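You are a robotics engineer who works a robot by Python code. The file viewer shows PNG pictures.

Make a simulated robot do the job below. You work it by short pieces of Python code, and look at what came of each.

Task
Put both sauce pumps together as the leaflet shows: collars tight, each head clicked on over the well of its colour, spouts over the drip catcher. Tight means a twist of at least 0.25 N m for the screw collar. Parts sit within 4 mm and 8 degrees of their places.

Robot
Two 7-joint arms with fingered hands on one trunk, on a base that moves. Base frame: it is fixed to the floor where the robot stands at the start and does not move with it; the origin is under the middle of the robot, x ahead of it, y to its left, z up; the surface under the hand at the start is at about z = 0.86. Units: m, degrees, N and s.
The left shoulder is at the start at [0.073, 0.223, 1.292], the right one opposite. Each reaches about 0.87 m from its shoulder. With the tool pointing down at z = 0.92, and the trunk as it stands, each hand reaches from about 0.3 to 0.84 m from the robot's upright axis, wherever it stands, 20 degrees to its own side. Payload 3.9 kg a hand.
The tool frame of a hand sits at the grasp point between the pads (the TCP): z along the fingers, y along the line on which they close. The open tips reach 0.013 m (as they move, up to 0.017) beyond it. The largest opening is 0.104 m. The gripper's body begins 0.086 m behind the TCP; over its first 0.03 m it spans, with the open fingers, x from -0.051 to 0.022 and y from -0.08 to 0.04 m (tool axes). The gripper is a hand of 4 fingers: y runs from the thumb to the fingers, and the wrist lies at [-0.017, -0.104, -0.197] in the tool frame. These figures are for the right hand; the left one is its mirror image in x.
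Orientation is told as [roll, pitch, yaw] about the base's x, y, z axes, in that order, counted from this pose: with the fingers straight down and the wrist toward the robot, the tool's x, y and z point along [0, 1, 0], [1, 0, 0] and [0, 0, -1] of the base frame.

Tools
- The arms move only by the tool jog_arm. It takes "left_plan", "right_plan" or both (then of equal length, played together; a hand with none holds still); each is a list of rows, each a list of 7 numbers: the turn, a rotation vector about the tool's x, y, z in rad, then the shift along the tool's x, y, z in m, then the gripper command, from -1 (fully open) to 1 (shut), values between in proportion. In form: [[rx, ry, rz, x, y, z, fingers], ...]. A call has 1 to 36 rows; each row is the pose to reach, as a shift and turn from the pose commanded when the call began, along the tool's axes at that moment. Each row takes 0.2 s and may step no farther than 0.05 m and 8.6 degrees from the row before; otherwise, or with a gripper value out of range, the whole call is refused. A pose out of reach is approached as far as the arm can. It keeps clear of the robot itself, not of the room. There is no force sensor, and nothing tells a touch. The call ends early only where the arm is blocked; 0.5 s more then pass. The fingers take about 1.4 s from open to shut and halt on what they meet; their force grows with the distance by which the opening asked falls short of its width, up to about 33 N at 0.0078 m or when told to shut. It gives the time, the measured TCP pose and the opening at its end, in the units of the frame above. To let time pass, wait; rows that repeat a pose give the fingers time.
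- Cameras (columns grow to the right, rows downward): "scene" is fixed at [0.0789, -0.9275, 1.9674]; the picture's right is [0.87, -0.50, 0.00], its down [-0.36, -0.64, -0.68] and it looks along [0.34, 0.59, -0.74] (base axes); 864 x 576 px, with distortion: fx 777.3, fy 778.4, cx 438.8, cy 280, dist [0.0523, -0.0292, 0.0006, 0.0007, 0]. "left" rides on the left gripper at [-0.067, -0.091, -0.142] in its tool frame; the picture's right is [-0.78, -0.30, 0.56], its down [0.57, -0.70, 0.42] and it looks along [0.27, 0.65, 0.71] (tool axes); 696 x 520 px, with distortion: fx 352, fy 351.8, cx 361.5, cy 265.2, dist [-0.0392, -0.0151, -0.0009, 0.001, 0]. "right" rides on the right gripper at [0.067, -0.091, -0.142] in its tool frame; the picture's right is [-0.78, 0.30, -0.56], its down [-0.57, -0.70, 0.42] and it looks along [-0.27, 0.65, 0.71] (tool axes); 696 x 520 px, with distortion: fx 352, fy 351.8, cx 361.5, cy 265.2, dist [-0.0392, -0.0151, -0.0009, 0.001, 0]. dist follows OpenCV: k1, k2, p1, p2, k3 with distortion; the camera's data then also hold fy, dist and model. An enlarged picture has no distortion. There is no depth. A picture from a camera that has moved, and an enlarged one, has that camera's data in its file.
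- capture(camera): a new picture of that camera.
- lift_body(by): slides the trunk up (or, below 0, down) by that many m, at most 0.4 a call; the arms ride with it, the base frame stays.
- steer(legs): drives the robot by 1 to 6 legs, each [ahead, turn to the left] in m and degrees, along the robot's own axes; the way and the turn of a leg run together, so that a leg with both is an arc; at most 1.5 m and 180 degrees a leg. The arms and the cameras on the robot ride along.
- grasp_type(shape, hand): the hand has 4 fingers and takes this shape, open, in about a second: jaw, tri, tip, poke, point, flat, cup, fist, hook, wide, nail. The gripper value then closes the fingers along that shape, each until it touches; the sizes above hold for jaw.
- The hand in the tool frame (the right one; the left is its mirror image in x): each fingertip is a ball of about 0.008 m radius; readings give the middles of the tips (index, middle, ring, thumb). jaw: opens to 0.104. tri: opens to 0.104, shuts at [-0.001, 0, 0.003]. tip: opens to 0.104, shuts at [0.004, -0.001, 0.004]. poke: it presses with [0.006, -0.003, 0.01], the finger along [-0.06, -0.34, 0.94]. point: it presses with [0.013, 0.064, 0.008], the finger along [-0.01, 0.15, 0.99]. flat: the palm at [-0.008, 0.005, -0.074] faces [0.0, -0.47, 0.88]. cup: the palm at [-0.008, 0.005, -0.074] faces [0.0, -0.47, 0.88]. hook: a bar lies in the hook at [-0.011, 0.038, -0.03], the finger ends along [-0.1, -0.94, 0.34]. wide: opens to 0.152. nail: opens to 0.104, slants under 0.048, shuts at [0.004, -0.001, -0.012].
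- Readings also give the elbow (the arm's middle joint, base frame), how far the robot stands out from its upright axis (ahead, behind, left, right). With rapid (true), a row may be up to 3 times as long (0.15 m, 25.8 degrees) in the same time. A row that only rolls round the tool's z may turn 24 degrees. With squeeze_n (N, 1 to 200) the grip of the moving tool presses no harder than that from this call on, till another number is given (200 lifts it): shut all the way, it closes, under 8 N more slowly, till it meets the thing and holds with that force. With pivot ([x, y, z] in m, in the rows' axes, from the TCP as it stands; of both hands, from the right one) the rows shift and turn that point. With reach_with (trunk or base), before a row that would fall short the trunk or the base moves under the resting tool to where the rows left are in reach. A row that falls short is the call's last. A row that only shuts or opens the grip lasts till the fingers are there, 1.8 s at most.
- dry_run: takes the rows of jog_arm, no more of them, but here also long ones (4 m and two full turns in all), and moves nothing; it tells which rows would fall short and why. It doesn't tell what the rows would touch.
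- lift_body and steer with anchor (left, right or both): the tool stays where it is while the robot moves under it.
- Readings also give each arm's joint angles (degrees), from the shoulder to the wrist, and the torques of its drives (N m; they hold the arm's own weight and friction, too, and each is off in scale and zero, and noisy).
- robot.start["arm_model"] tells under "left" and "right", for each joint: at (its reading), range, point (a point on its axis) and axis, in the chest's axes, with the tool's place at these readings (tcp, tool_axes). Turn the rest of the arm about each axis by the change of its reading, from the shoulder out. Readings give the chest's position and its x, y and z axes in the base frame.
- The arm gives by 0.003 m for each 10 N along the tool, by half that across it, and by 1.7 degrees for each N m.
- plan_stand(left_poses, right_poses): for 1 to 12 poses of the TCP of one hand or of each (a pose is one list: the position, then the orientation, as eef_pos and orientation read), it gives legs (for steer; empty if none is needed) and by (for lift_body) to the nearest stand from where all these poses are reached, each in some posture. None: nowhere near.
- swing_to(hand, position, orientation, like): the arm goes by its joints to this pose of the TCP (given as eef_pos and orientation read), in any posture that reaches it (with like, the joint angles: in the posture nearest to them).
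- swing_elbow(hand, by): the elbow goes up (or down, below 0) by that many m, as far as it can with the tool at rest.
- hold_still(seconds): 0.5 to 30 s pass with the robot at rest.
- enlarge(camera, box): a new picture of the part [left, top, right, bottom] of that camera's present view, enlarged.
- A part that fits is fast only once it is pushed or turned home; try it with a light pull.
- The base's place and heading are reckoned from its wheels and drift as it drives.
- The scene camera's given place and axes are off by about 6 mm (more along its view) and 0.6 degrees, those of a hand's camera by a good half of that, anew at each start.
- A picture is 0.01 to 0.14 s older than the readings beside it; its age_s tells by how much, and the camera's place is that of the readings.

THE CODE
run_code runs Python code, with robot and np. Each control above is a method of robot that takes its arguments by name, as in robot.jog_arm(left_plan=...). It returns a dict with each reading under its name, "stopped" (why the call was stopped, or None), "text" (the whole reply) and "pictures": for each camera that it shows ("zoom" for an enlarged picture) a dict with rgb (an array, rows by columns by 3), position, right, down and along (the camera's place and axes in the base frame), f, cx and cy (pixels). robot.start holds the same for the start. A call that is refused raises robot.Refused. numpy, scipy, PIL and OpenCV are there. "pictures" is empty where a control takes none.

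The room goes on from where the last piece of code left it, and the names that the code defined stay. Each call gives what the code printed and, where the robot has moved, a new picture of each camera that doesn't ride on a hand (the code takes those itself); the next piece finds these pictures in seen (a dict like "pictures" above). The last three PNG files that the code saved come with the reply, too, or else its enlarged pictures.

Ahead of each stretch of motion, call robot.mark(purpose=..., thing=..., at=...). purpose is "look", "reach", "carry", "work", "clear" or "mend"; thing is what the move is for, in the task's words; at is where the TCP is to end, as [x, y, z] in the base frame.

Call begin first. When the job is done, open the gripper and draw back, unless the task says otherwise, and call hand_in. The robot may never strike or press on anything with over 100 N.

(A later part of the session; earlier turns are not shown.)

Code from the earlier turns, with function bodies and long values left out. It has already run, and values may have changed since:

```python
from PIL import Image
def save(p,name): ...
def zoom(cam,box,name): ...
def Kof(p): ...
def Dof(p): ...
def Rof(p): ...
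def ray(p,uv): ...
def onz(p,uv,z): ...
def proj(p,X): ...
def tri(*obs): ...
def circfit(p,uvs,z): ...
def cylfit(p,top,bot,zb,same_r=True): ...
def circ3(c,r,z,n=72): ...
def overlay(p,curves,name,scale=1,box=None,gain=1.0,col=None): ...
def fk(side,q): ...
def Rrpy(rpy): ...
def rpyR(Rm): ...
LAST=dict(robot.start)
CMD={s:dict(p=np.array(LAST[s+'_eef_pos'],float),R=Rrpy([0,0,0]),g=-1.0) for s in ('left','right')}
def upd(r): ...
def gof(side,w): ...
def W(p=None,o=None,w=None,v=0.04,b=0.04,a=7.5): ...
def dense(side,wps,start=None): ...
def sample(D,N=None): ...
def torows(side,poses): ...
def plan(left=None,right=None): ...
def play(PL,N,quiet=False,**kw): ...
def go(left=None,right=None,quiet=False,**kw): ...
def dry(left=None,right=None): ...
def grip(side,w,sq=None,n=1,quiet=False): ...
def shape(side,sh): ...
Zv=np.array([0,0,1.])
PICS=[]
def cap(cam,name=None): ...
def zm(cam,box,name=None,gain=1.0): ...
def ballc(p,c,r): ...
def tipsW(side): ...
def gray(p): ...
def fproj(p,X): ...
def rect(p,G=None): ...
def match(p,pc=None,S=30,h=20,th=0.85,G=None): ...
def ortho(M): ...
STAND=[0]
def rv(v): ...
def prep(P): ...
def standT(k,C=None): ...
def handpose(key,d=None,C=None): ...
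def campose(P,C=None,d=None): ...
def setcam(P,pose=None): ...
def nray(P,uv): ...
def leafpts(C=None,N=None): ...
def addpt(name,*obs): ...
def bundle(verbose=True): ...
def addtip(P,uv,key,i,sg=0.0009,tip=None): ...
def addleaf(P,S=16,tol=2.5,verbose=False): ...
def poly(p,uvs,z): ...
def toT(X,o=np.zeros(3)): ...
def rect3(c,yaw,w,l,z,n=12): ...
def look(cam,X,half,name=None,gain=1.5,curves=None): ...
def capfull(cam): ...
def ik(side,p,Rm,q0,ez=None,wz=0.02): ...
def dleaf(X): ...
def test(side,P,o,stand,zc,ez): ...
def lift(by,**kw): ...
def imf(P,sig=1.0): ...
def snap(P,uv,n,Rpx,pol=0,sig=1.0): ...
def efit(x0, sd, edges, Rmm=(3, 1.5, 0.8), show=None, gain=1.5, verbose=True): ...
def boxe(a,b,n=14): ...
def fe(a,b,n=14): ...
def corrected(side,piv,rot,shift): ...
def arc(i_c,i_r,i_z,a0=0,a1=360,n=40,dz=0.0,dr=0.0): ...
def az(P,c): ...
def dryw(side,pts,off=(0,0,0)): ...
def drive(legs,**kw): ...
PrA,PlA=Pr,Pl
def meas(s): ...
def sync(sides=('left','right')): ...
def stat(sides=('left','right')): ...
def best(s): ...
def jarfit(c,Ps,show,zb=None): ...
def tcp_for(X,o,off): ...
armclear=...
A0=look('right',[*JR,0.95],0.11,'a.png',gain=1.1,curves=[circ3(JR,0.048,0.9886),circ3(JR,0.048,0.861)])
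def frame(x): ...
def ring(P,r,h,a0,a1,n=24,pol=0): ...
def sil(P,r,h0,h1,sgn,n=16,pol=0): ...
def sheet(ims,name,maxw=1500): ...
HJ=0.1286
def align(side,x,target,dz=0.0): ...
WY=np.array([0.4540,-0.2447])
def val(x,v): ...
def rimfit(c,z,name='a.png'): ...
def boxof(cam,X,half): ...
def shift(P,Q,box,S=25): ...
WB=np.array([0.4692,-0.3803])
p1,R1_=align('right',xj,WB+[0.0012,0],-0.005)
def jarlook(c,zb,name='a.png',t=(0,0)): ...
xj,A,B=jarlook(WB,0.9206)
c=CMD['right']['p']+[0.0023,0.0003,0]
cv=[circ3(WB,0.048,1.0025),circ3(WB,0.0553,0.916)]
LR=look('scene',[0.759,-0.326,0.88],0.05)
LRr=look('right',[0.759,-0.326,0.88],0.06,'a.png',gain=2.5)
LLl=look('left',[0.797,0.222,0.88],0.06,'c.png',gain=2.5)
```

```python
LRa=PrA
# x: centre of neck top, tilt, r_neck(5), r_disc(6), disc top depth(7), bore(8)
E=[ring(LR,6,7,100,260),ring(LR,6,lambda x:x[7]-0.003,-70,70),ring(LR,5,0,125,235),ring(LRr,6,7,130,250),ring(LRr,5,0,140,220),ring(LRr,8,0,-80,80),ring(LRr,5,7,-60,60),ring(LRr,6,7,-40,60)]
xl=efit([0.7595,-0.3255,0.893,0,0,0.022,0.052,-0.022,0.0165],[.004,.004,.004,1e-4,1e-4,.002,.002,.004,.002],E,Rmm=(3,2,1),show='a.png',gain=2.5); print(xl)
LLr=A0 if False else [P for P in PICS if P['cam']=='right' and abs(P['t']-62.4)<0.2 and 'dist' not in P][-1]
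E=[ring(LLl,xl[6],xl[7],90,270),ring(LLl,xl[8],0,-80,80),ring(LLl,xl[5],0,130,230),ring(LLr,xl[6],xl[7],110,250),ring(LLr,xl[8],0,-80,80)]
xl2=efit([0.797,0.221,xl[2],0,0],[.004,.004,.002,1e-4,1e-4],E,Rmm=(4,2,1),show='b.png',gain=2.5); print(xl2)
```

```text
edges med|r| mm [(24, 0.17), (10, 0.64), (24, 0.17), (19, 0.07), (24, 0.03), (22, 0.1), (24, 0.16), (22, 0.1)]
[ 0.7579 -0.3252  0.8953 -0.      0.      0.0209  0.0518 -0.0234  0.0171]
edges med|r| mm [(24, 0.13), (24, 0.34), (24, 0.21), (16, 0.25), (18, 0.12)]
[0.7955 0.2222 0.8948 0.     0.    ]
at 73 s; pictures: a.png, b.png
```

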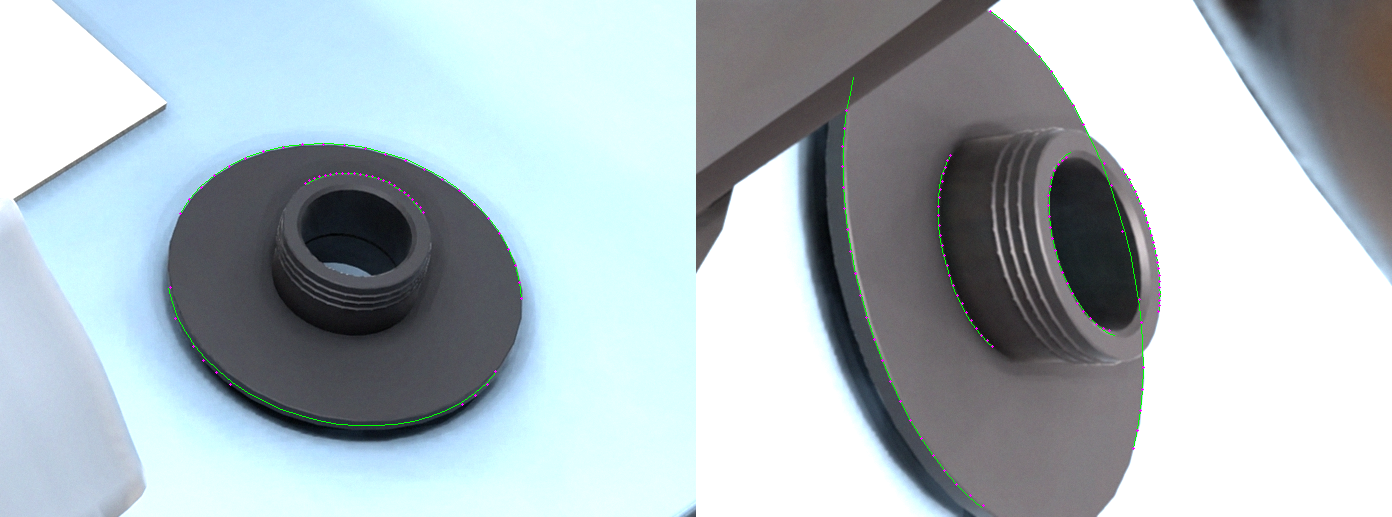

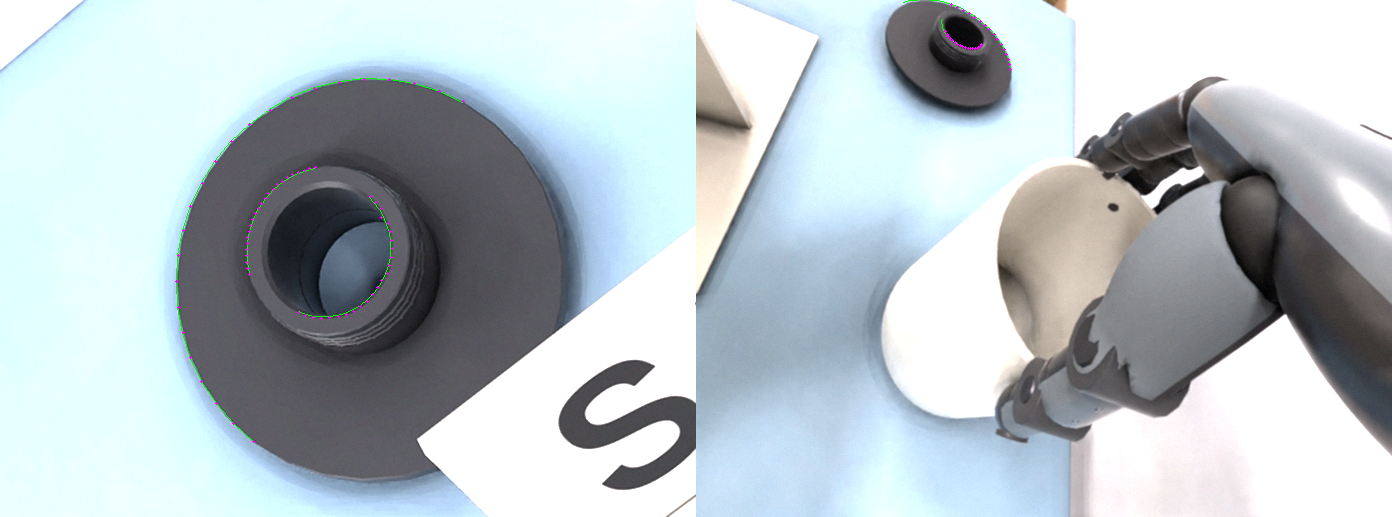

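```python
LIDR=xl[:2].copy(); LIDL=xl2[:2].copy()
c=CMD['right']['p']
go(right=[W(c+[0.002,0,0.05],v=0.025,b=0.02),W([0.56,-0.385,1.07],[0,0,80])],quiet=True)
robot.mark(purpose='reach',thing='lids',at=[*LIDR,0.887])
shape('right','tri'); shape('left','tri')
oR=[0,0,60]; oL=[0,0,-50]
gR=tcp_for([*LIDR,0.887],oR,[-0.0005,0,0]); gL=tcp_for([*LIDL,0.887],oL,[0.0005,0,0])
wr=[W([0.73,-0.35,1.03],oR,0.07,b=0.06),W(gR+[0,0,0.04],None,0.066,v=0.025)]
wl=[W([0.78,0.25,1.16],[0,0,-40],0.08,b=0.06),W(gL+[0,0.005,0.12],oL,0.066),W(gL+[0,0,0.04],v=0.025)]
r=dry(right=wr+[W(gR)],left=wl+[W(gL)])
if 'fall short' not in r['text']:
    go(right=wr,left=wl); print(armclear('left'),armclear('right'))
    A=look('right',[*LIDR,0.89],0.065,'a.png',gain=2,curves=[circ3(LIDR,0.0209,0.895),circ3(LIDR,0.0518,0.872)])
    B=look('left',[*LIDL,0.89],0.065,'b.png',gain=2,curves=[circ3(LIDL,0.0209,0.895),circ3(LIDL,0.0518,0.872)])
```

```text
tri 0.0951 [[0.0119, 0.0548, 0.0034], [-0.0111, 0.0601, 0.0037], [-0.03, -0.0069, -0.0494], [0.0, -0.06, 0.0013]]
tri 0.104 [[-0.012, 0.0586, 0.003], [0.0112, 0.0611, 0.0032], [0.0306, -0.0066, -0.0498], [-0.0004, -0.0594, 0.0002]]
15 rows: every row is in reach
left fingertips at the last pose, as now bent (base frame): [[0.824, 0.166, 0.883], [0.842, 0.18, 0.882], [0.814, 0.244, 0.938], [0.757, 0.265, 0.885]]
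right fingertips at the last pose, as now bent (base frame): [[0.772, -0.274, 0.883], [0.795, -0.281, 0.883], [0.777, -0.348, 0.941], [0.725, -0.379, 0.886]]
left pos [0.7951 0.221  0.9243] o [  0.   0. -50.] w 0.0668 err mm [-0.  -0.8 -2.7] deg [ 0.  0. -0.]
   q [11.0, 15.9, 2.1, 79.7, 45.4, -68.4, -55.9] elbow [0.3966, 0.2497, 1.1755] tau [10.39, 6.18, 1.91, 6.02, -0.16, 0.21, -0.18]
right pos [ 0.7572 -0.3245  0.9267] o [-0.1 -0.1 60. ] w 0.0678 err mm [-0.3  0.4 -0.3] deg [ 0.  -0.1 -0. ]
   q [11.4, 39.8, -23.2, 85.2, 71.0, -57.0, -54.1] elbow [0.3806, -0.448, 1.2239] tau [11.01, 6.83, 5.51, 7.71, -0.33, 0.39, 0.07]
t 79.7 chest z 1.4404 stopped None
(np.float64(0.12114546851081277), array([0.3997, 0.2481, 1.1735]), array([0.7415, 0.3104, 1.1211])) (np.float64(0.18320567495041395), array([ 0.3789, -0.4474,  1.2215]), array([ 0.7163, -0.4244,  1.1222]))
at 80 s; pictures: scene, a.png, b.png
```

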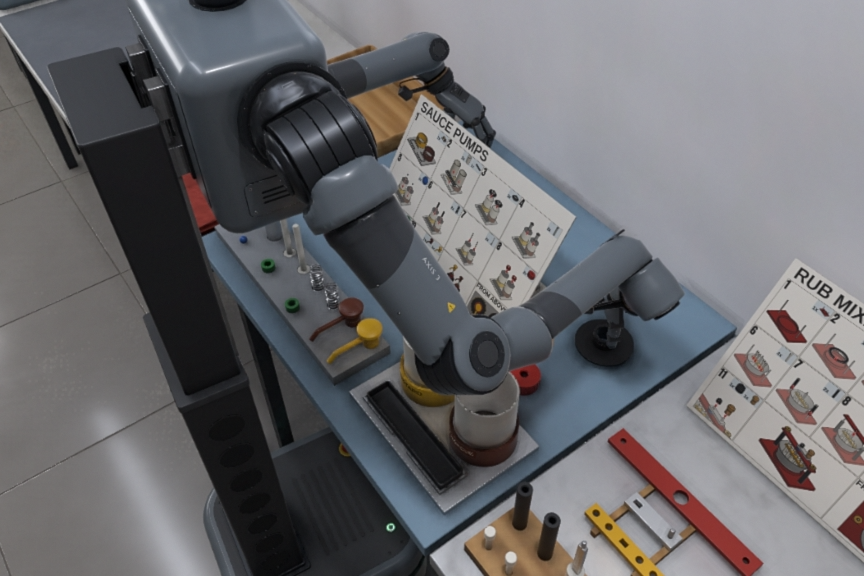

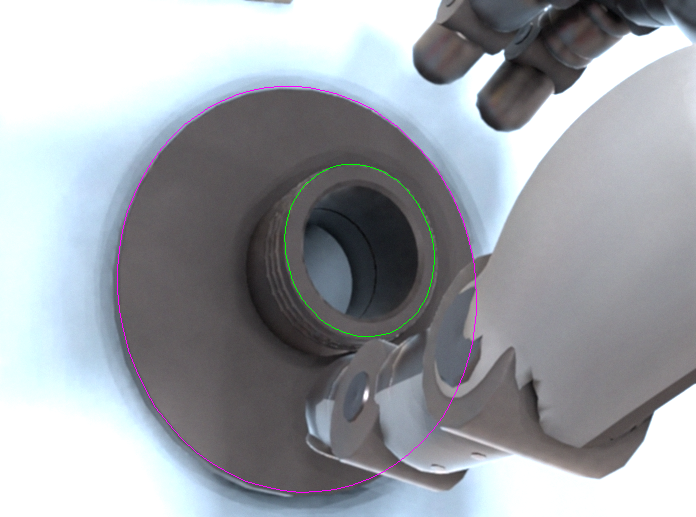

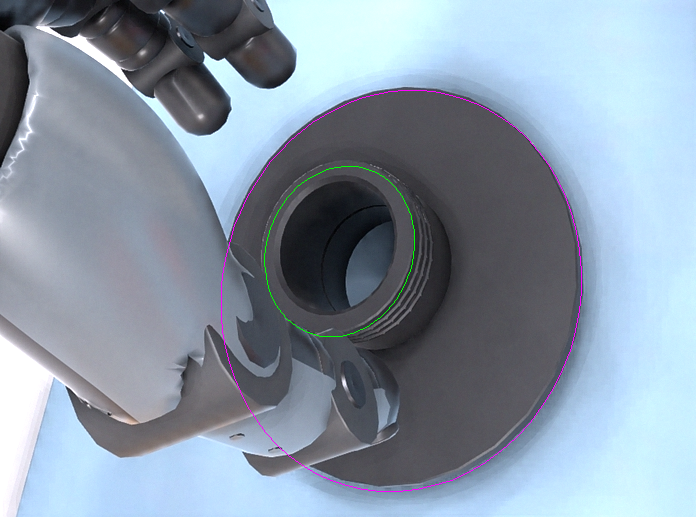

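```python
print(proj(B,best('left')[0]+B['tips'][:2]@best('left')[1].T),proj(A,best('right')[0]+A['tips'][:2]@best('right')[1].T))
addtip(B,(268,59),B['stn'],0); addtip(B,(202,106),B['stn'],1); addtip(A,(441,56),A['stn'],0); addtip(A,(505,103),A['stn'],1)
bundle()
def lidfit(Ps,c,z,show=None,t=1e-4):
    E=[]
    for P in Ps: E+=[ring(P,0.0518,-0.0234,100,260),ring(P,0.0171,0,-80,80),ring(P,0.0209,0,140,220)]
    return efit([*c,z,0,0],[.003,.003,.001,t,t],E,Rmm=(2,1),show=show,gain=2)
print(lidfit([A],LIDR,0.895),lidfit([B],LIDL,0.895),best('left')[0]-CMD['left']['p'],best('right')[0]-CMD['right']['p'])
```

```text
[[265.4555  56.1977]
 [202.854  102.2051]] [[439.8854  52.3126]
 [504.9803 107.2096]]
scene [0.8 7.  1.1] [-0.09  0.29 -0.28] sd [1.  1.  0.9] [0.04 0.04 0.05]
left [3.7 0.9 2.4] [-0.14  0.02  0.04] sd [0.5 0.5 0.6] [0.05 0.05 0.06]
right [0.3 4.8 4.6] [-0.4  -0.26 -0.22] sd [0.3 0.3 0.5] [0.04 0.04 0.05]
stand {0: array([0., 0., 0.]), 1: array([ 0.0003, -0.001 ,  0.0049])}
{'leaf0': 0.23, 'leaf1': 0.35, 'leaf2': 0.44, 'leaf3': 0.55, 'leaf4': 0.78, 'leaf5': 0.31, 'leaf6': 0.32, 'leaf7': 0.41, 'leaf8': 0.32, 'leaf9': 0.61, 'leaf10': 0.51, 'leaf11': 0.67, 'leaf12': 0.88, 'leaf13': 0.74, 'leaf14': 0.33, 'leaf15': 0.35, 'leaf16': 0.4, 'leaf17': 0.44, 'leaf18': 0.39, 'leaf19': 0.34, 'leaf20': 0.41, 'pl1top': 0.4, 'pl2top': 0.74, 'pl1disc': 0.45, 'pl2disc': 0.38, 'ring1': 0.71, 'barrel2': 0.25, 'collarR': 0.94, 'collarL': 0.31, 'plateNL': 0.37, 'plateNR': 0.53, 'fenceNL': 0.15, 'fenceNR': 0.04, 'rackFR': 0.88, 'tip0': 0.32, 'tip1': 0.38, 'tip2': 0.57, 'tip3': 1.08, 'tip4': 0.48, 'tip5': 0.55, 'tip6': 0.57, 'tip7': 0.8, 'tip8': 0.85}
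stn d rms mm [0.3  0.32 0.37] deg [0.05 0.03 0.04]
edges med|r| mm [(19, 0.24), (24, 0.17), (24, 0.17)]
edges med|r| mm [(20, 0.33), (24, 0.24), (24, 0.09)]
[ 0.7586 -0.3255  0.8952  0.      0.    ] [ 0.7969  0.2211  0.8955  0.     -0.    ] [-0.0011 -0.0008 -0.0016] [-0.0004  0.0003 -0.0004]
at 80 s; pictures: none, as the robot has not moved
```

```python
CMD['left']['p']+=0.8*(best('left')[0]-CMD['left']['p'])
gR=tcp_for([0.7584,-0.3254,0.8875],oR,[-0.0005,0,0]); gL=tcp_for([0.7967,0.2213,0.8875],oL,[0.0005,0,0])
go(right=[W(gR,v=0.016)],left=[W(gL,v=0.016)],quiet=True)
def grip2(wl,wr,sq=None):
    kw={} if sq is None else dict(squeeze_n=sq)
    play({s:[(CMD[s]['p'],CMD[s]['R'],gof(s,w))] for s,w in (('left',wl),('right',wr))},1,False,**kw); print(LAST['left_fingertips'],LAST['right_fingertips'])
grip2(0,0,sq=25)
A=look('right',[*LIDR,0.885],0.065,'a.png',gain=2,curves=[circ3(LIDR,0.0209,0.895),circ3(LIDR,0.0518,0.872)])
B=look('left',[*LIDL,0.885],0.065,'b.png',gain=2,curves=[circ3(LIDL,0.0209,0.895),circ3(LIDL,0.0518,0.872)])
```

```text
left pos [0.7963 0.2218 0.8867] o [  0.   0. -50.] w 0.031 err mm [ 0.   0.8 -0.8] deg [ 0.  0. -0.]
   q [13.3, 15.5, 1.3, 70.9, 46.9, -63.2, -60.3] elbow [0.4122, 0.2415, 1.1777] tau [11.58, 6.62, 1.85, 6.01, -0.11, 0.16, -0.18]
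right pos [ 0.7564 -0.3258  0.8863] o [-0.1 -0.1 60. ] w 0.0326 err mm [-1.6 -0.7 -1.2] deg [ 0.  -0.1 -0. ]
   q [13.1, 36.4, -24.7, 76.9, 72.1, -54.1, -60.0] elbow [0.3874, -0.4334, 1.2128] tau [12.03, 7.01, 5.49, 7.89, -0.31, 0.2, 0.06]
t 82.9 chest z 1.4404 stopped None
[[-0.0099, 0.0233, 0.0036], [0.0108, 0.0236, 0.0044], [0.0301, -0.0074, -0.0595], [0.001, -0.0278, 0.0024]] [[0.0093, 0.0226, 0.0027], [-0.0114, 0.0242, 0.0047], [-0.0295, -0.0069, -0.0603], [-0.0003, -0.0272, 0.0035]]
at 83 s; pictures: scene, a.png, b.png
```

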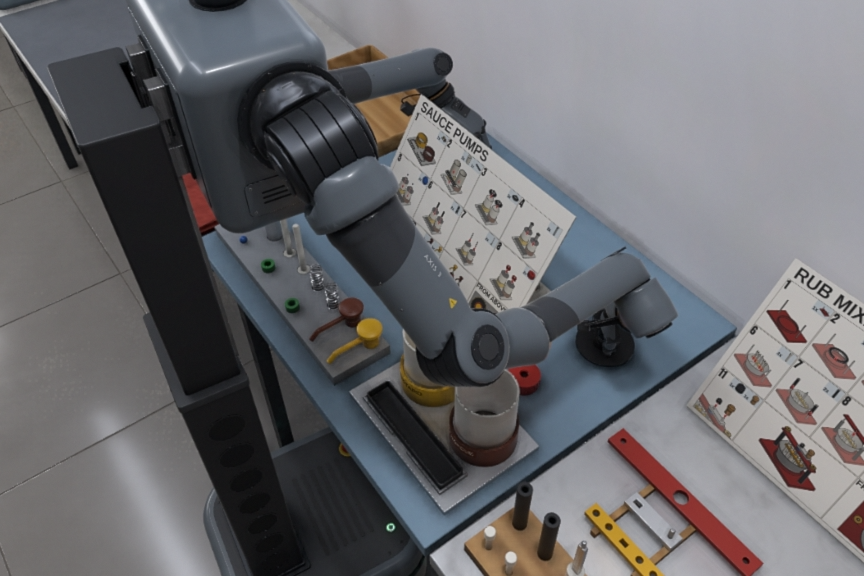

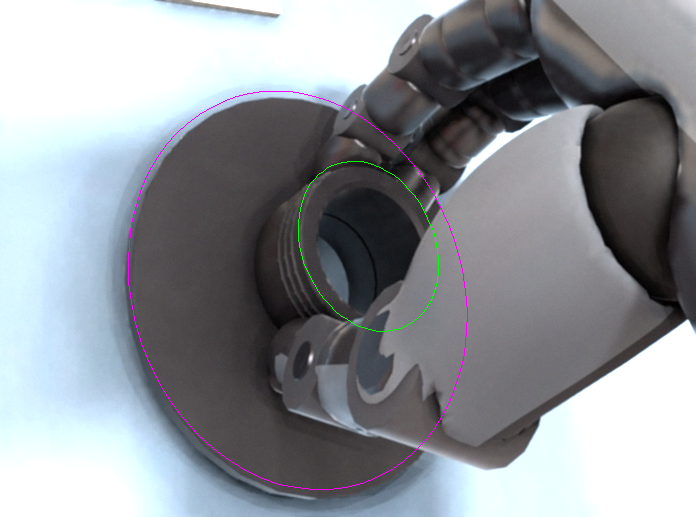

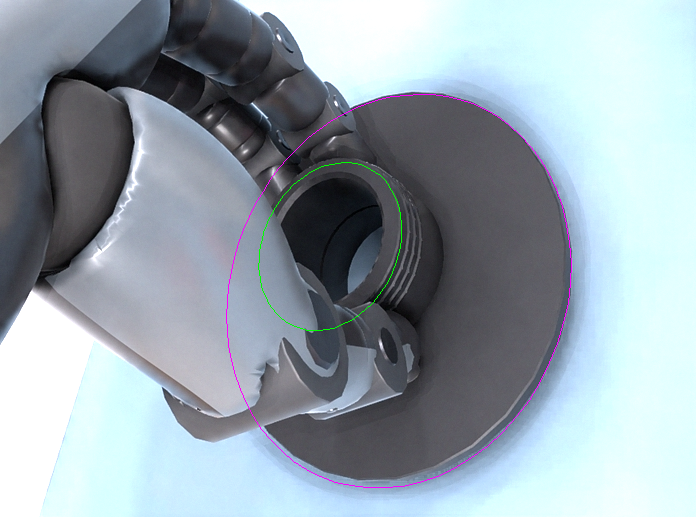

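```python
robot.mark(purpose='carry',thing='lids',at=[*WB,1.02])
go(right=[W(gR+[0,-0.003,0.07],v=0.025),W([0.75,-0.37,1.09],[0,0,50])],left=[W(gL+[0,0,0.1],v=0.03),W([0.79,0.225,1.2],[0,0,-50])])
def emu(side,pts,stand,zc=None):
    b=LAST['robot x, y, heading']; Rs,ts=standT(STAND[0]); Rc=Rs@rv([0,0,np.radians(b[2])]); tc=Rs@np.array([b[0],b[1],LAST['chest position'][2]])+ts
    Rn=rv([0,0,np.radians(stand[2])]); tn=np.array([stand[0],stand[1],zc or tc[2]])
    poses=[(Rc@Rn.T@(np.array(p,float)-tn)+tc,Rc@Rn.T@Rrpy([0,0,o] if np.ndim(o)==0 else o),CMD[side]['g']) for p,o in pts]
    try: t=robot.dry_run(**{side+'_plan':torows(side,poses)})['text'].split('\n')[0]
    except robot.Refused as e: t='refused '+str(e)
    return t[:150]
for st,zc in [((-0.035,-0.033,-21),1.44),((-0.035,-0.033,-21),1.38),((-0.05,-0.084,-15),1.42),((-0.02,-0.046,-10),1.40)]:
    print(st,zc)
    print(' wells',emu('left',[([*WY,1.17],-60),([*WY,1.02],-60),([*WY,1.17],-60),([*WB,1.19],-65),([*WB,1.02],-65)],st,zc))
    print(' barrel',emu('left',[([0.342,0.274,1.08],-40),([0.342,0.274,1.0],-40),([0.342,0.274,1.19],-40),([*WB,1.19],-65),([0.29,0.228,1.08],-40),([0.29,0.228,0.89],-40)],st,zc))
    print(' ring',emu('left',[([0.31,0.02,1.08],-40),([0.31,0.02,0.895],-40),([0.38,-0.13,1.0],0),([0.38,-0.13,0.92],0),([0.45,-0.25,1.16],0),([*WB,1.16],0),([*WB,1.10],0)],st,zc))
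```

```text
left pos [0.7897 0.2266 1.2009] o [  0.1   0.1 -50. ] w 0.0303 err mm [-0.3  1.6  0.9] deg [ 0.1 -0.  -0. ]
   q [19.8, 24.6, 10.1, 111.5, 52.1, -102.1, -30.2] elbow [0.4422, 0.2876, 1.2048] tau [11.53, 8.39, 2.74, 4.83, -0.05, 0.44, -0.25]
right pos [ 0.7476 -0.3698  1.0908] o [ 0.1  0.  50.1] w 0.0323 err mm [-2.4  0.2  0.8] deg [0.1 0.1 0.1]
   q [4.6, 53.6, -7.8, 109.3, 73.7, -67.4, -31.7] elbow [0.3437, -0.5045, 1.2654] tau [10.64, 9.47, 7.47, 6.47, -0.34, 0.51, -0.04]
t 85.4 chest z 1.4389 stopped None
(-0.035, -0.033, -21) 1.44
 wells every row is in reach
 barrel left hand would fall short: row 3, 4, 5 (row 3: joint 2, 4, 5 at its end (1 is at the shoulder); short by 0.057 m and 0.0 degrees; another posture of 
 ring left hand would fall short: row 1, 2, 3 (row 1: the arm would meet the robot's body; short by 0.099 m and 10.0 degrees; another posture of the arm rea
(-0.035, -0.033, -21) 1.38
 wells every row is in reach
 barrel left hand would fall short: row 1, 3, 4, 5, 6 (row 1: joint 2, 4, 5 at its end (1 is at the shoulder); short by 0.01 m and 1.0 degrees; another postur
 ring left hand would fall short: row 1, 2, 3 (row 1: the arm would meet the robot's body; short by 0.113 m and 12.0 degrees; another posture of the arm rea
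(-0.05, -0.084, -15) 1.42
 wells every row is in reach
 barrel left hand would fall short: row 4, 5, 6 (row 4: joint 1, 4 at its end (1 is at the shoulder); short by 0.632 m and 23.0 degrees; another posture of th
 ring left hand would fall short: row 1, 2 (row 1: the arm would meet the robot's body; short by 0.077 m and 7.0 degrees; another posture of the arm reaches
(-0.02, -0.046, -10) 1.4
 wells every row is in reach
 barrel left hand would fall short: row 3, 4, 5, 6 (row 3: joint 4, 5 at its end (1 is at the shoulder); short by 0.072 m and 0.0 degrees; another posture of 
 ring left hand would fall short: row 1, 2, 7 (row 1: the arm would meet the robot's body; short by 0.102 m and 6.0 degrees; the last pose is in reach with
at 85 s; pictures: scene
```

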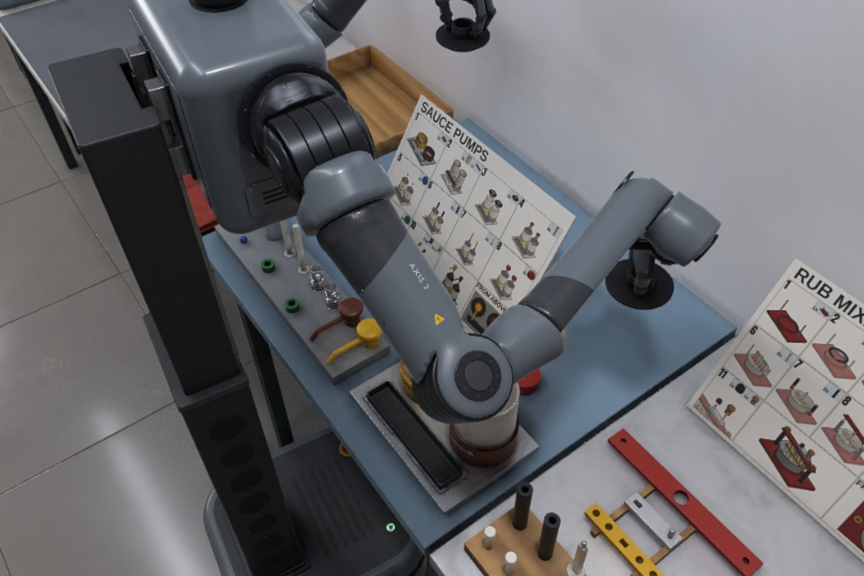

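```python
def short(t): return 'ok' if t.startswith('every') else t.split('short: ')[1][:70] if 'short: ' in t else t
import itertools
for st,zc in itertools.product([(-0.08,-0.05,-10),(-0.08,-0.09,-20),(-0.12,-0.12,-20),(-0.06,-0.15,-10),(-0.10,-0.2,-10)],(1.38,1.46)):
    yw=-70
    print(st,zc,'|',short(emu('left',[([0.342,0.274,1.08],yw),([0.342,0.274,1.0],yw),([0.342,0.274,1.18],yw),([0.42,0.0,1.18],yw),([*WB,1.18],yw),([*WB,1.02],yw)],st,zc)),
      '|',short(emu('left',[([0.285,0.27,1.08],yw),([0.285,0.27,0.89],yw),([0.31,0.02,1.08],yw),([0.31,0.02,0.895],yw),([0.375,-0.013,0.92],yw)],st,zc)))
```

```text
(-0.08, -0.05, -10) 1.38 | ok | ok
(-0.08, -0.05, -10) 1.46 | ok | ok
(-0.08, -0.09, -20) 1.38 | ok | row 3, 4 (row 3: the arm would meet the robot's body; short by 0.095 m
(-0.08, -0.09, -20) 1.46 | ok | ok
(-0.12, -0.12, -20) 1.38 | ok | ok
(-0.12, -0.12, -20) 1.46 | ok | ok
(-0.06, -0.15, -10) 1.38 | ok | row 3 (row 3: joint 4, 6 at its end (1 is at the shoulder); short by 0
(-0.06, -0.15, -10) 1.46 | ok | ok
(-0.1, -0.2, -10) 1.38 | ok | ok
(-0.1, -0.2, -10) 1.46 | ok | ok
at 85 s; pictures: scene
```

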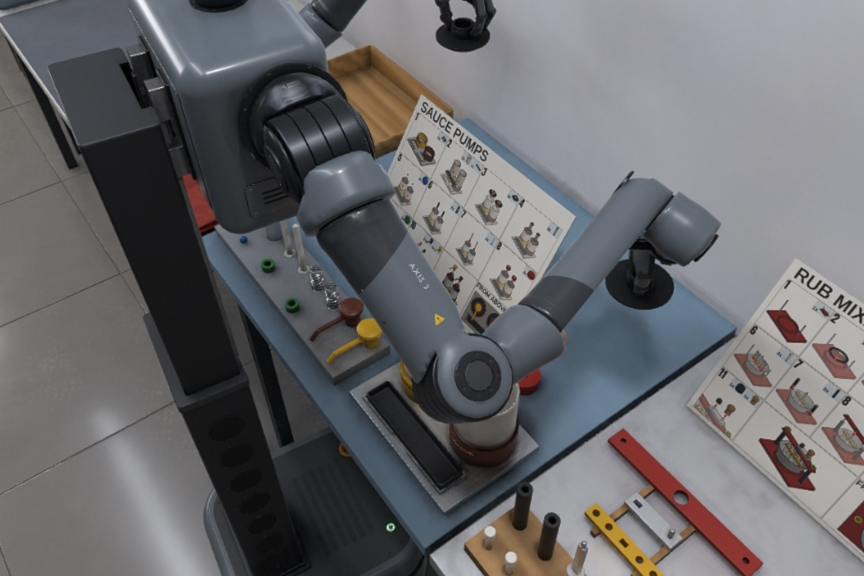

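```python
pR,RR=best('right'); cl=pR+RR@[-0.0005,0,0]+[0,0,0.008]
A=look('right',cl-[0,0,0.012],0.065); B=look('scene',cl-[0,0,0.015],0.065)
E=[ring(A,0.0518,-0.0234,-110,-20),ring(A,0.0518,-0.0274,-20,40),ring(A,0.0171,0,-110,10),ring(A,0.0218,-0.0234,-60,30),ring(B,0.0518,-0.0274,-80,80),ring(B,0.0518,-0.0234,95,130),ring(B,0.0518,-0.0234,-130,-95)]
xl=efit([*cl,0,0],[.003,.003,.003,.04,.04],E,Rmm=(3,2,1),show='a.png',gain=2); print(xl,cl,np.degrees(xl[3:5]))
J=look('scene',[*WB,0.98],0.07,'b.png',gain=1.1,curves=[circ3(WB,0.048,1.0025)])
```

```text
edges med|r| mm [(19, 0.08), (24, 0.08), (23, 0.18), (20, 0.51), (24, 0.26), (24, 0.1), (16, 0.27)]
[ 0.7499 -0.3715  1.0992 -0.0114  0.008 ] [ 0.7487 -0.3702  1.0984] [-0.6535  0.4556]
at 85 s; pictures: a.png, b.png
```

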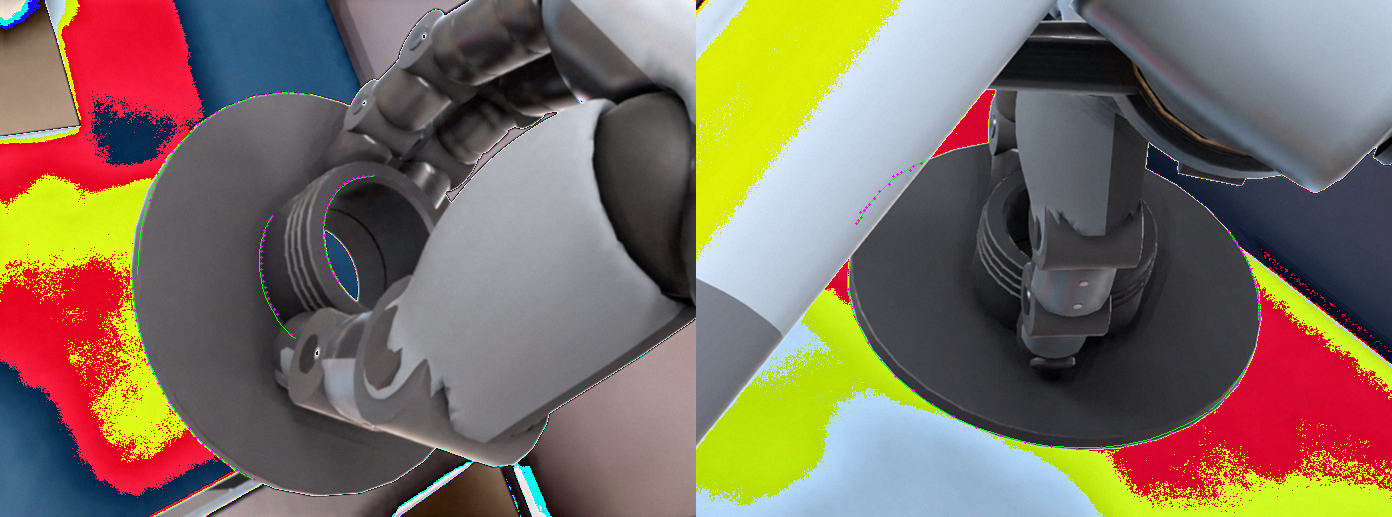

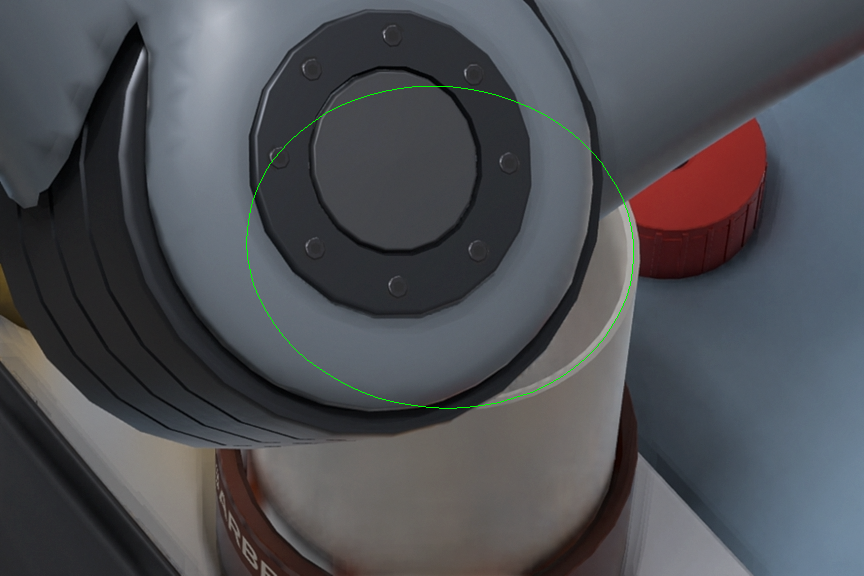

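```python
HOLD={}
def sethold(side,x):
    p,Rm=best(side); HOLD[side]=(Rm.T@(x[:3]-p),Rm.T@frame(x)[2]); print('in hand',HOLD[side][0]*1e3,HOLD[side][1])
def posefor(side,X,yaw):
    off,ax=HOLD[side]; R0_=Rrpy([0,0,yaw]) if np.ndim(yaw)==0 else Rrpy(yaw); a=R0_@ax; rot=np.cross(a,Zv); rot=rot/(np.linalg.norm(rot)+1e-12)*np.arccos(np.clip(a[2],-1,1))
    Rm=rv(rot)@R0_; return np.asarray(X,float)-Rm@off,Rm
def held(side):
    p,Rm=best(side); off,ax=HOLD[side]; a=Rm@ax; return np.r_[p+Rm@off,a[:2]/a[2]]
sethold('right',xl)
p1,R1_=posefor('right',[WB[0]+0.001,WB[1]-0.0005,1.050],82)
wp=[W(p1+[0.02,0,0.025],R1_,b=0.03),W(p1,v=0.01)]
r=dry(right=wp+[W(p1-[0,0,0.025])])
if 'fall short' not in r['text']:
    go(right=wp)
    xh=held('right'); cv=[circ3(WB,0.048,1.0025),circ3(xh,0.0518,xh[2]-0.0274),circ3(xh,0.0171,xh[2])]
    A=look('right',[*WB,1.01],0.07,'a.png',gain=1.5,curves=cv); B=look('scene',[*WB,1.0],0.07,'b.png',gain=1.5,curves=cv)
```

```text
in hand [-2.1978 -0.2561 -8.8354] [ 0.0165 -0.0017 -0.9999]
12 rows: every row is in reach
right fingertips at the last pose, as now bent (base frame): [[0.459, -0.357, 1.013], [0.479, -0.359, 1.012], [0.495, -0.389, 1.08], [0.46, -0.407, 1.014]]
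right pos [ 0.4678 -0.3797  1.0415] o [ 1.  0. 82.] w 0.0323 err mm [-0.1  0.5  0.3] deg [ 0.1  0.  -0. ]
   q [-47.3, 53.5, 15.7, 135.1, 88.9, -73.0, -76.3] elbow [0.129, -0.4905, 1.3326] tau [-0.12, 6.34, 5.84, 6.72, -0.04, 0.1, 0.04]
t 87.8 chest z 1.439 stopped None
at 88 s; pictures: scene, a.png, b.png
```

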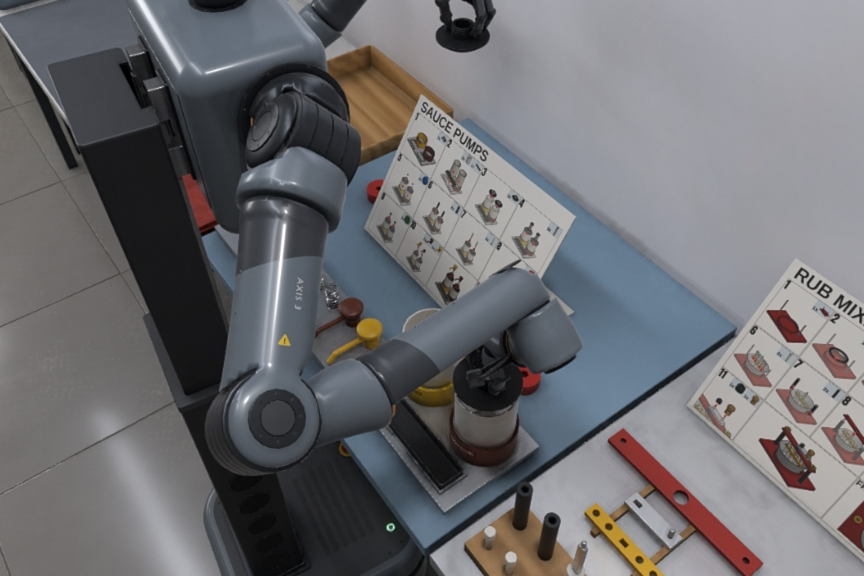

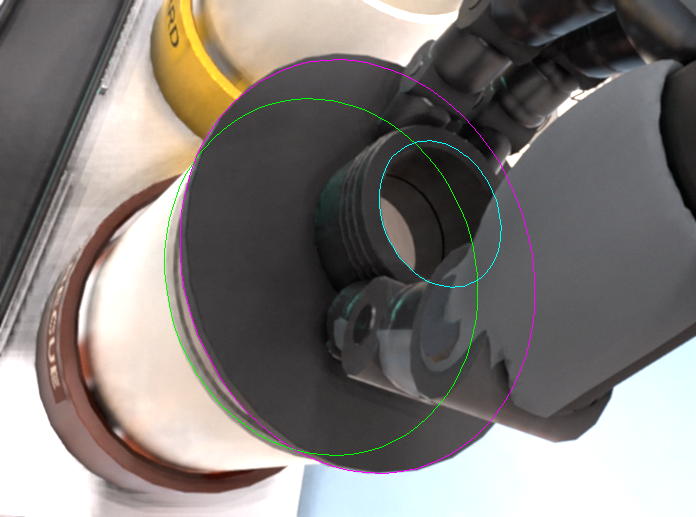

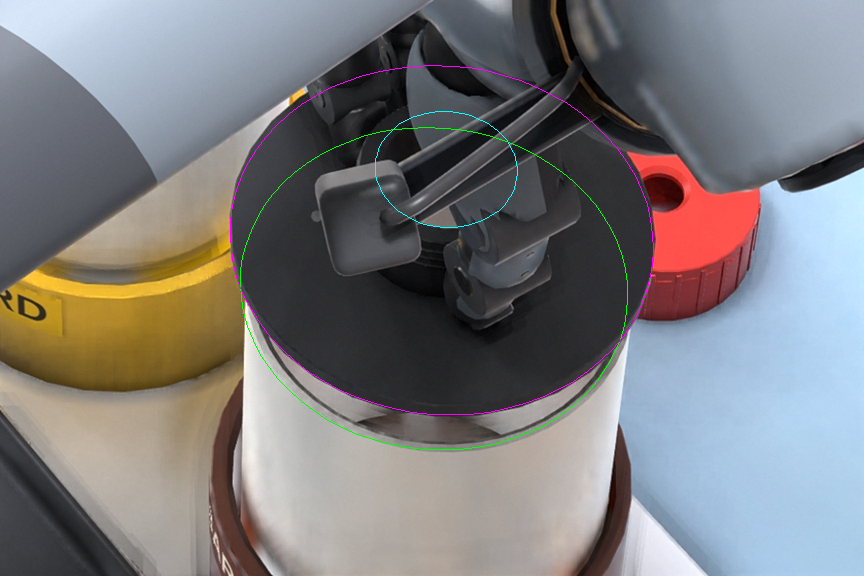

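```python
E=[sil(B,0.048,-0.07,-0.01,-1),sil(B,0.048,-0.07,-0.01,1),ring(B,0.0458,0,-55,55),ring(A,0.0458,0,-30,35),sil(A,0.048,-0.06,-0.03,-1)]
xJ=efit([WB[0]+0.001,WB[1],1.0025,0,0],[.003,.003,.0005,.003,.003],E,Rmm=(1.5,1),show='a.png',gain=1.1); print(xJ)
E=[ring(A,0.0518,-0.0234,-110,-20),ring(A,0.0518,-0.0274,-20,60),ring(A,0.0171,0,-110,10),ring(B,0.0518,-0.0274,-80,80),ring(B,0.0518,-0.0234,95,120),ring(B,0.0518,-0.0234,-130,-95)]
xl=efit(xh,[.002,.002,.002,.01,.01],E,Rmm=(2,1),show='b.png',gain=1.5); print(xl,(xl[:2]-xJ[:2])*1e3)
```

```text
edges med|r| mm [(16, 0.09), (16, 0.12), (24, 0.1), (24, 0.26), (14, 0.21)]
[ 0.4695 -0.3816  1.003   0.0003  0.0017]
edges med|r| mm [(22, 0.06), (22, 0.13), (19, 0.11), (24, 0.07), (24, 0.1), (24, 0.05)]
[ 0.4704 -0.3805  1.0501  0.0055 -0.0031] [0.8349 1.1748]
at 88 s; pictures: a.png, b.png
```

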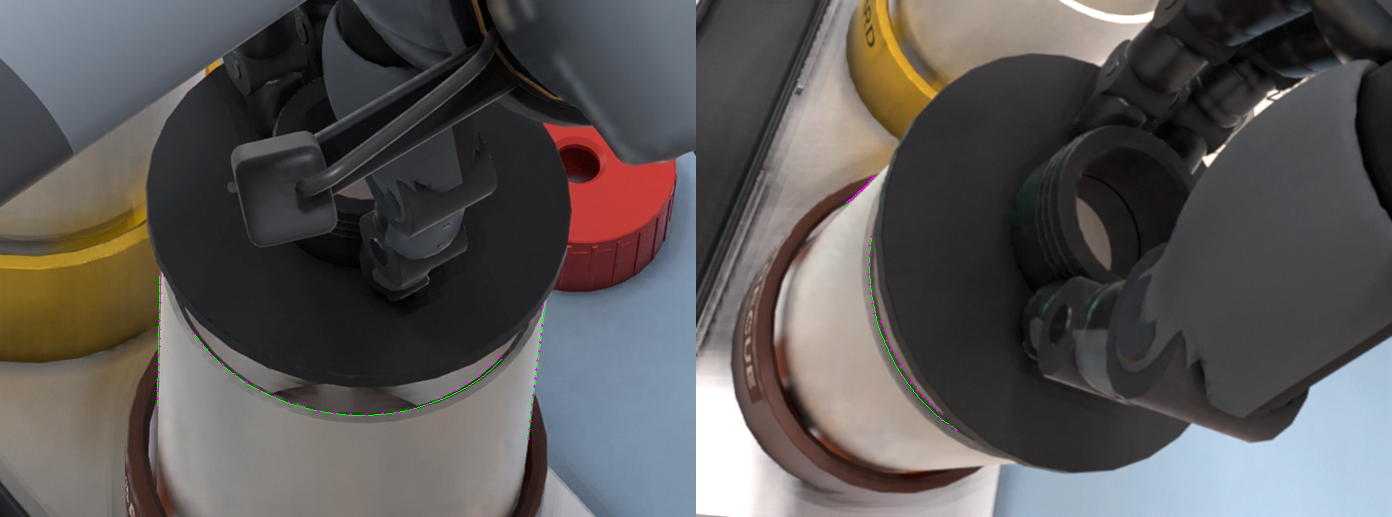

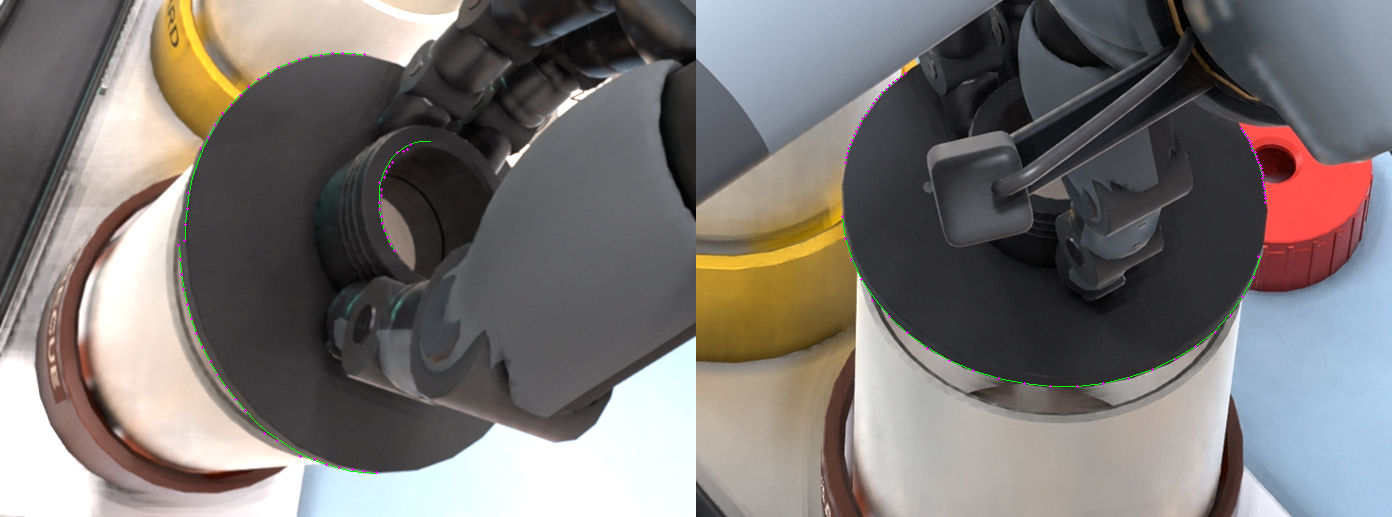

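```python
p1,R1_=align('right',xl,xJ[:2],0)
go(right=[W(p1-[0,0,0.008],R1_,v=0.005,b=0.001),W(p1-[0,0,0.023],v=0.004)])
def lidlook(side,c,z,show='a.png'):
    A=look(side,[*c,1.01],0.07); B=look('scene',[*c,1.0],0.07); sg=1 if side=='right' else -1
    E=[ring(A,0.0518,-0.0234,-110*sg,-20*sg),ring(A,0.0518,-0.0274,-20*sg,50*sg),ring(A,0.0171,0,-110*sg,10*sg),ring(B,0.0518,-0.0274,-80,80),ring(B,0.0518,-0.0234,95,120),ring(B,0.0518,-0.0234,-130,-95)]
    x=efit([*c,z,0,0],[.002,.002,.003,.01,.01],E,Rmm=(2.5,1.5,1),show=show,gain=1.5); print(x); return x
x=lidlook('right',xJ[:2],1.031)
```

```text
right pos [ 0.4669 -0.381   1.0223] o [ 0.3  0.2 82. ] w 0.0323 err mm [-0.2  0.4  4.1] deg [-0.  -0.3 -0. ]
   q [-46.3, 53.0, 12.4, 132.8, 86.6, -71.0, -78.2] elbow [0.1322, -0.4864, 1.3255] tau [-2.52, 5.95, 4.06, 4.95, -0.32, -0.18, -0.05]
t 89.6 chest z 1.4395 stopped None
edges med|r| mm [(20, 0.18), (24, 0.08), (19, 0.2), (24, 0.1), (24, 0.09), (24, 0.05)]
[ 0.4695 -0.3815  1.0308  0.0036  0.0005]
at 90 s; pictures: scene, a.png
```

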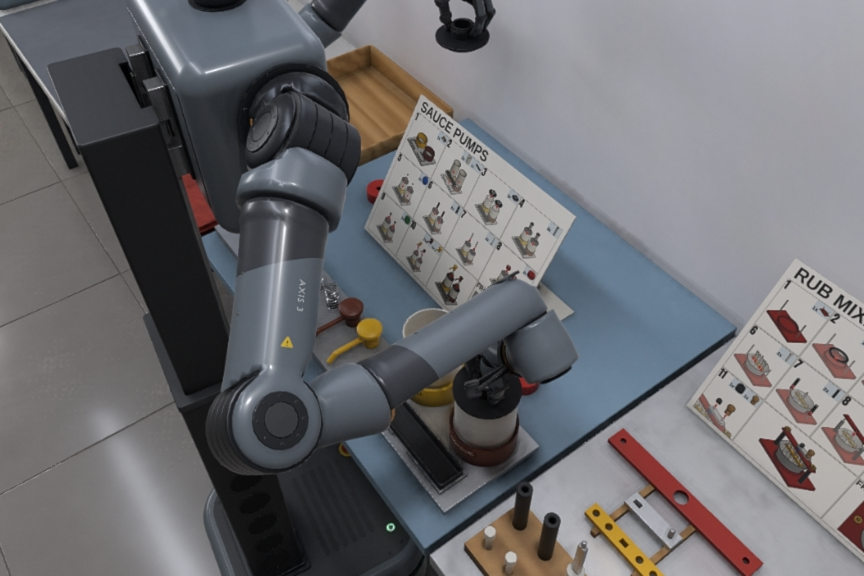

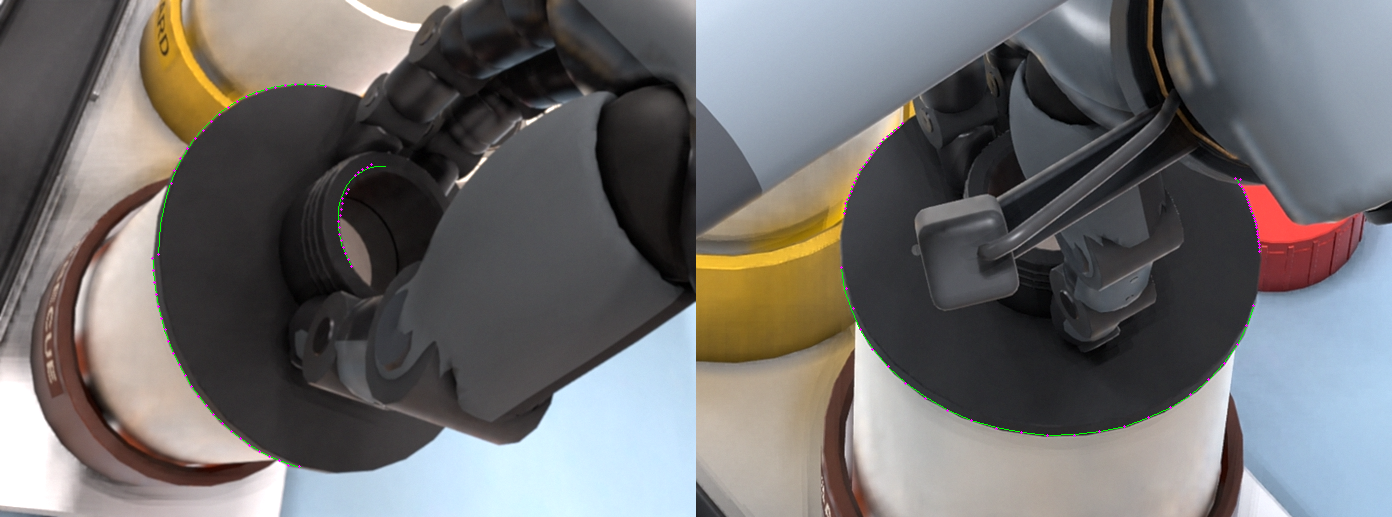

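```python
robot.mark(purpose='work',thing='lid',at=[0.467,-0.381,1.022])
c=CMD['right']['p'].copy()
Bp=look('scene',[*WB,0.98],0.07)
go(right=[W(c-[0,0,0.005],v=0.003)]); Bq=look('scene',[*WB,0.98],0.07)
go(right=[W(c+[0,0,0.0075],v=0.005)]); Br=look('scene',[*WB,0.98],0.07)
print(shift(Bp,Bq,(330,350,560,440)),shift(Bp,Br,(330,350,560,440)))
sheet([Image.fromarray(Bq['rgb']),Image.fromarray(Br['rgb'])],'a.png')
```

```text
right pos [ 0.4672 -0.3801  1.0218] o [ 0.2  0.3 81.9] w 0.0324 err mm [0.1 1.3 8.6] deg [-0.1 -0.4 -0.1]
   q [-46.2, 52.9, 12.2, 132.6, 86.5, -70.9, -78.3] elbow [0.1299, -0.487, 1.3206] tau [-3.89, 5.44, 1.26, 3.15, -0.64, -0.09, -0.23]
t 90.2 chest z 1.4393 stopped None
right pos [ 0.4668 -0.3803  1.0257] o [ 0.6  0.2 82.1] w 0.0317 err mm [-0.3  1.1  0. ] deg [ 0.  -0.   0.1]
   q [-46.8, 53.1, 13.2, 133.4, 87.1, -71.5, -77.8] elbow [0.1299, -0.4883, 1.3276] tau [-0.48, 6.41, 5.65, 7.0, 0.01, 0.01, 0.01]
t 91.2 chest z 1.44 stopped None
(0, 0, 0.998, 'px/mm', np.float64(3.8558113823825395)) (3, -7, 0.995, 'px/mm', np.float64(3.8558113823825395))
at 91 s; pictures: scene, a.png
```

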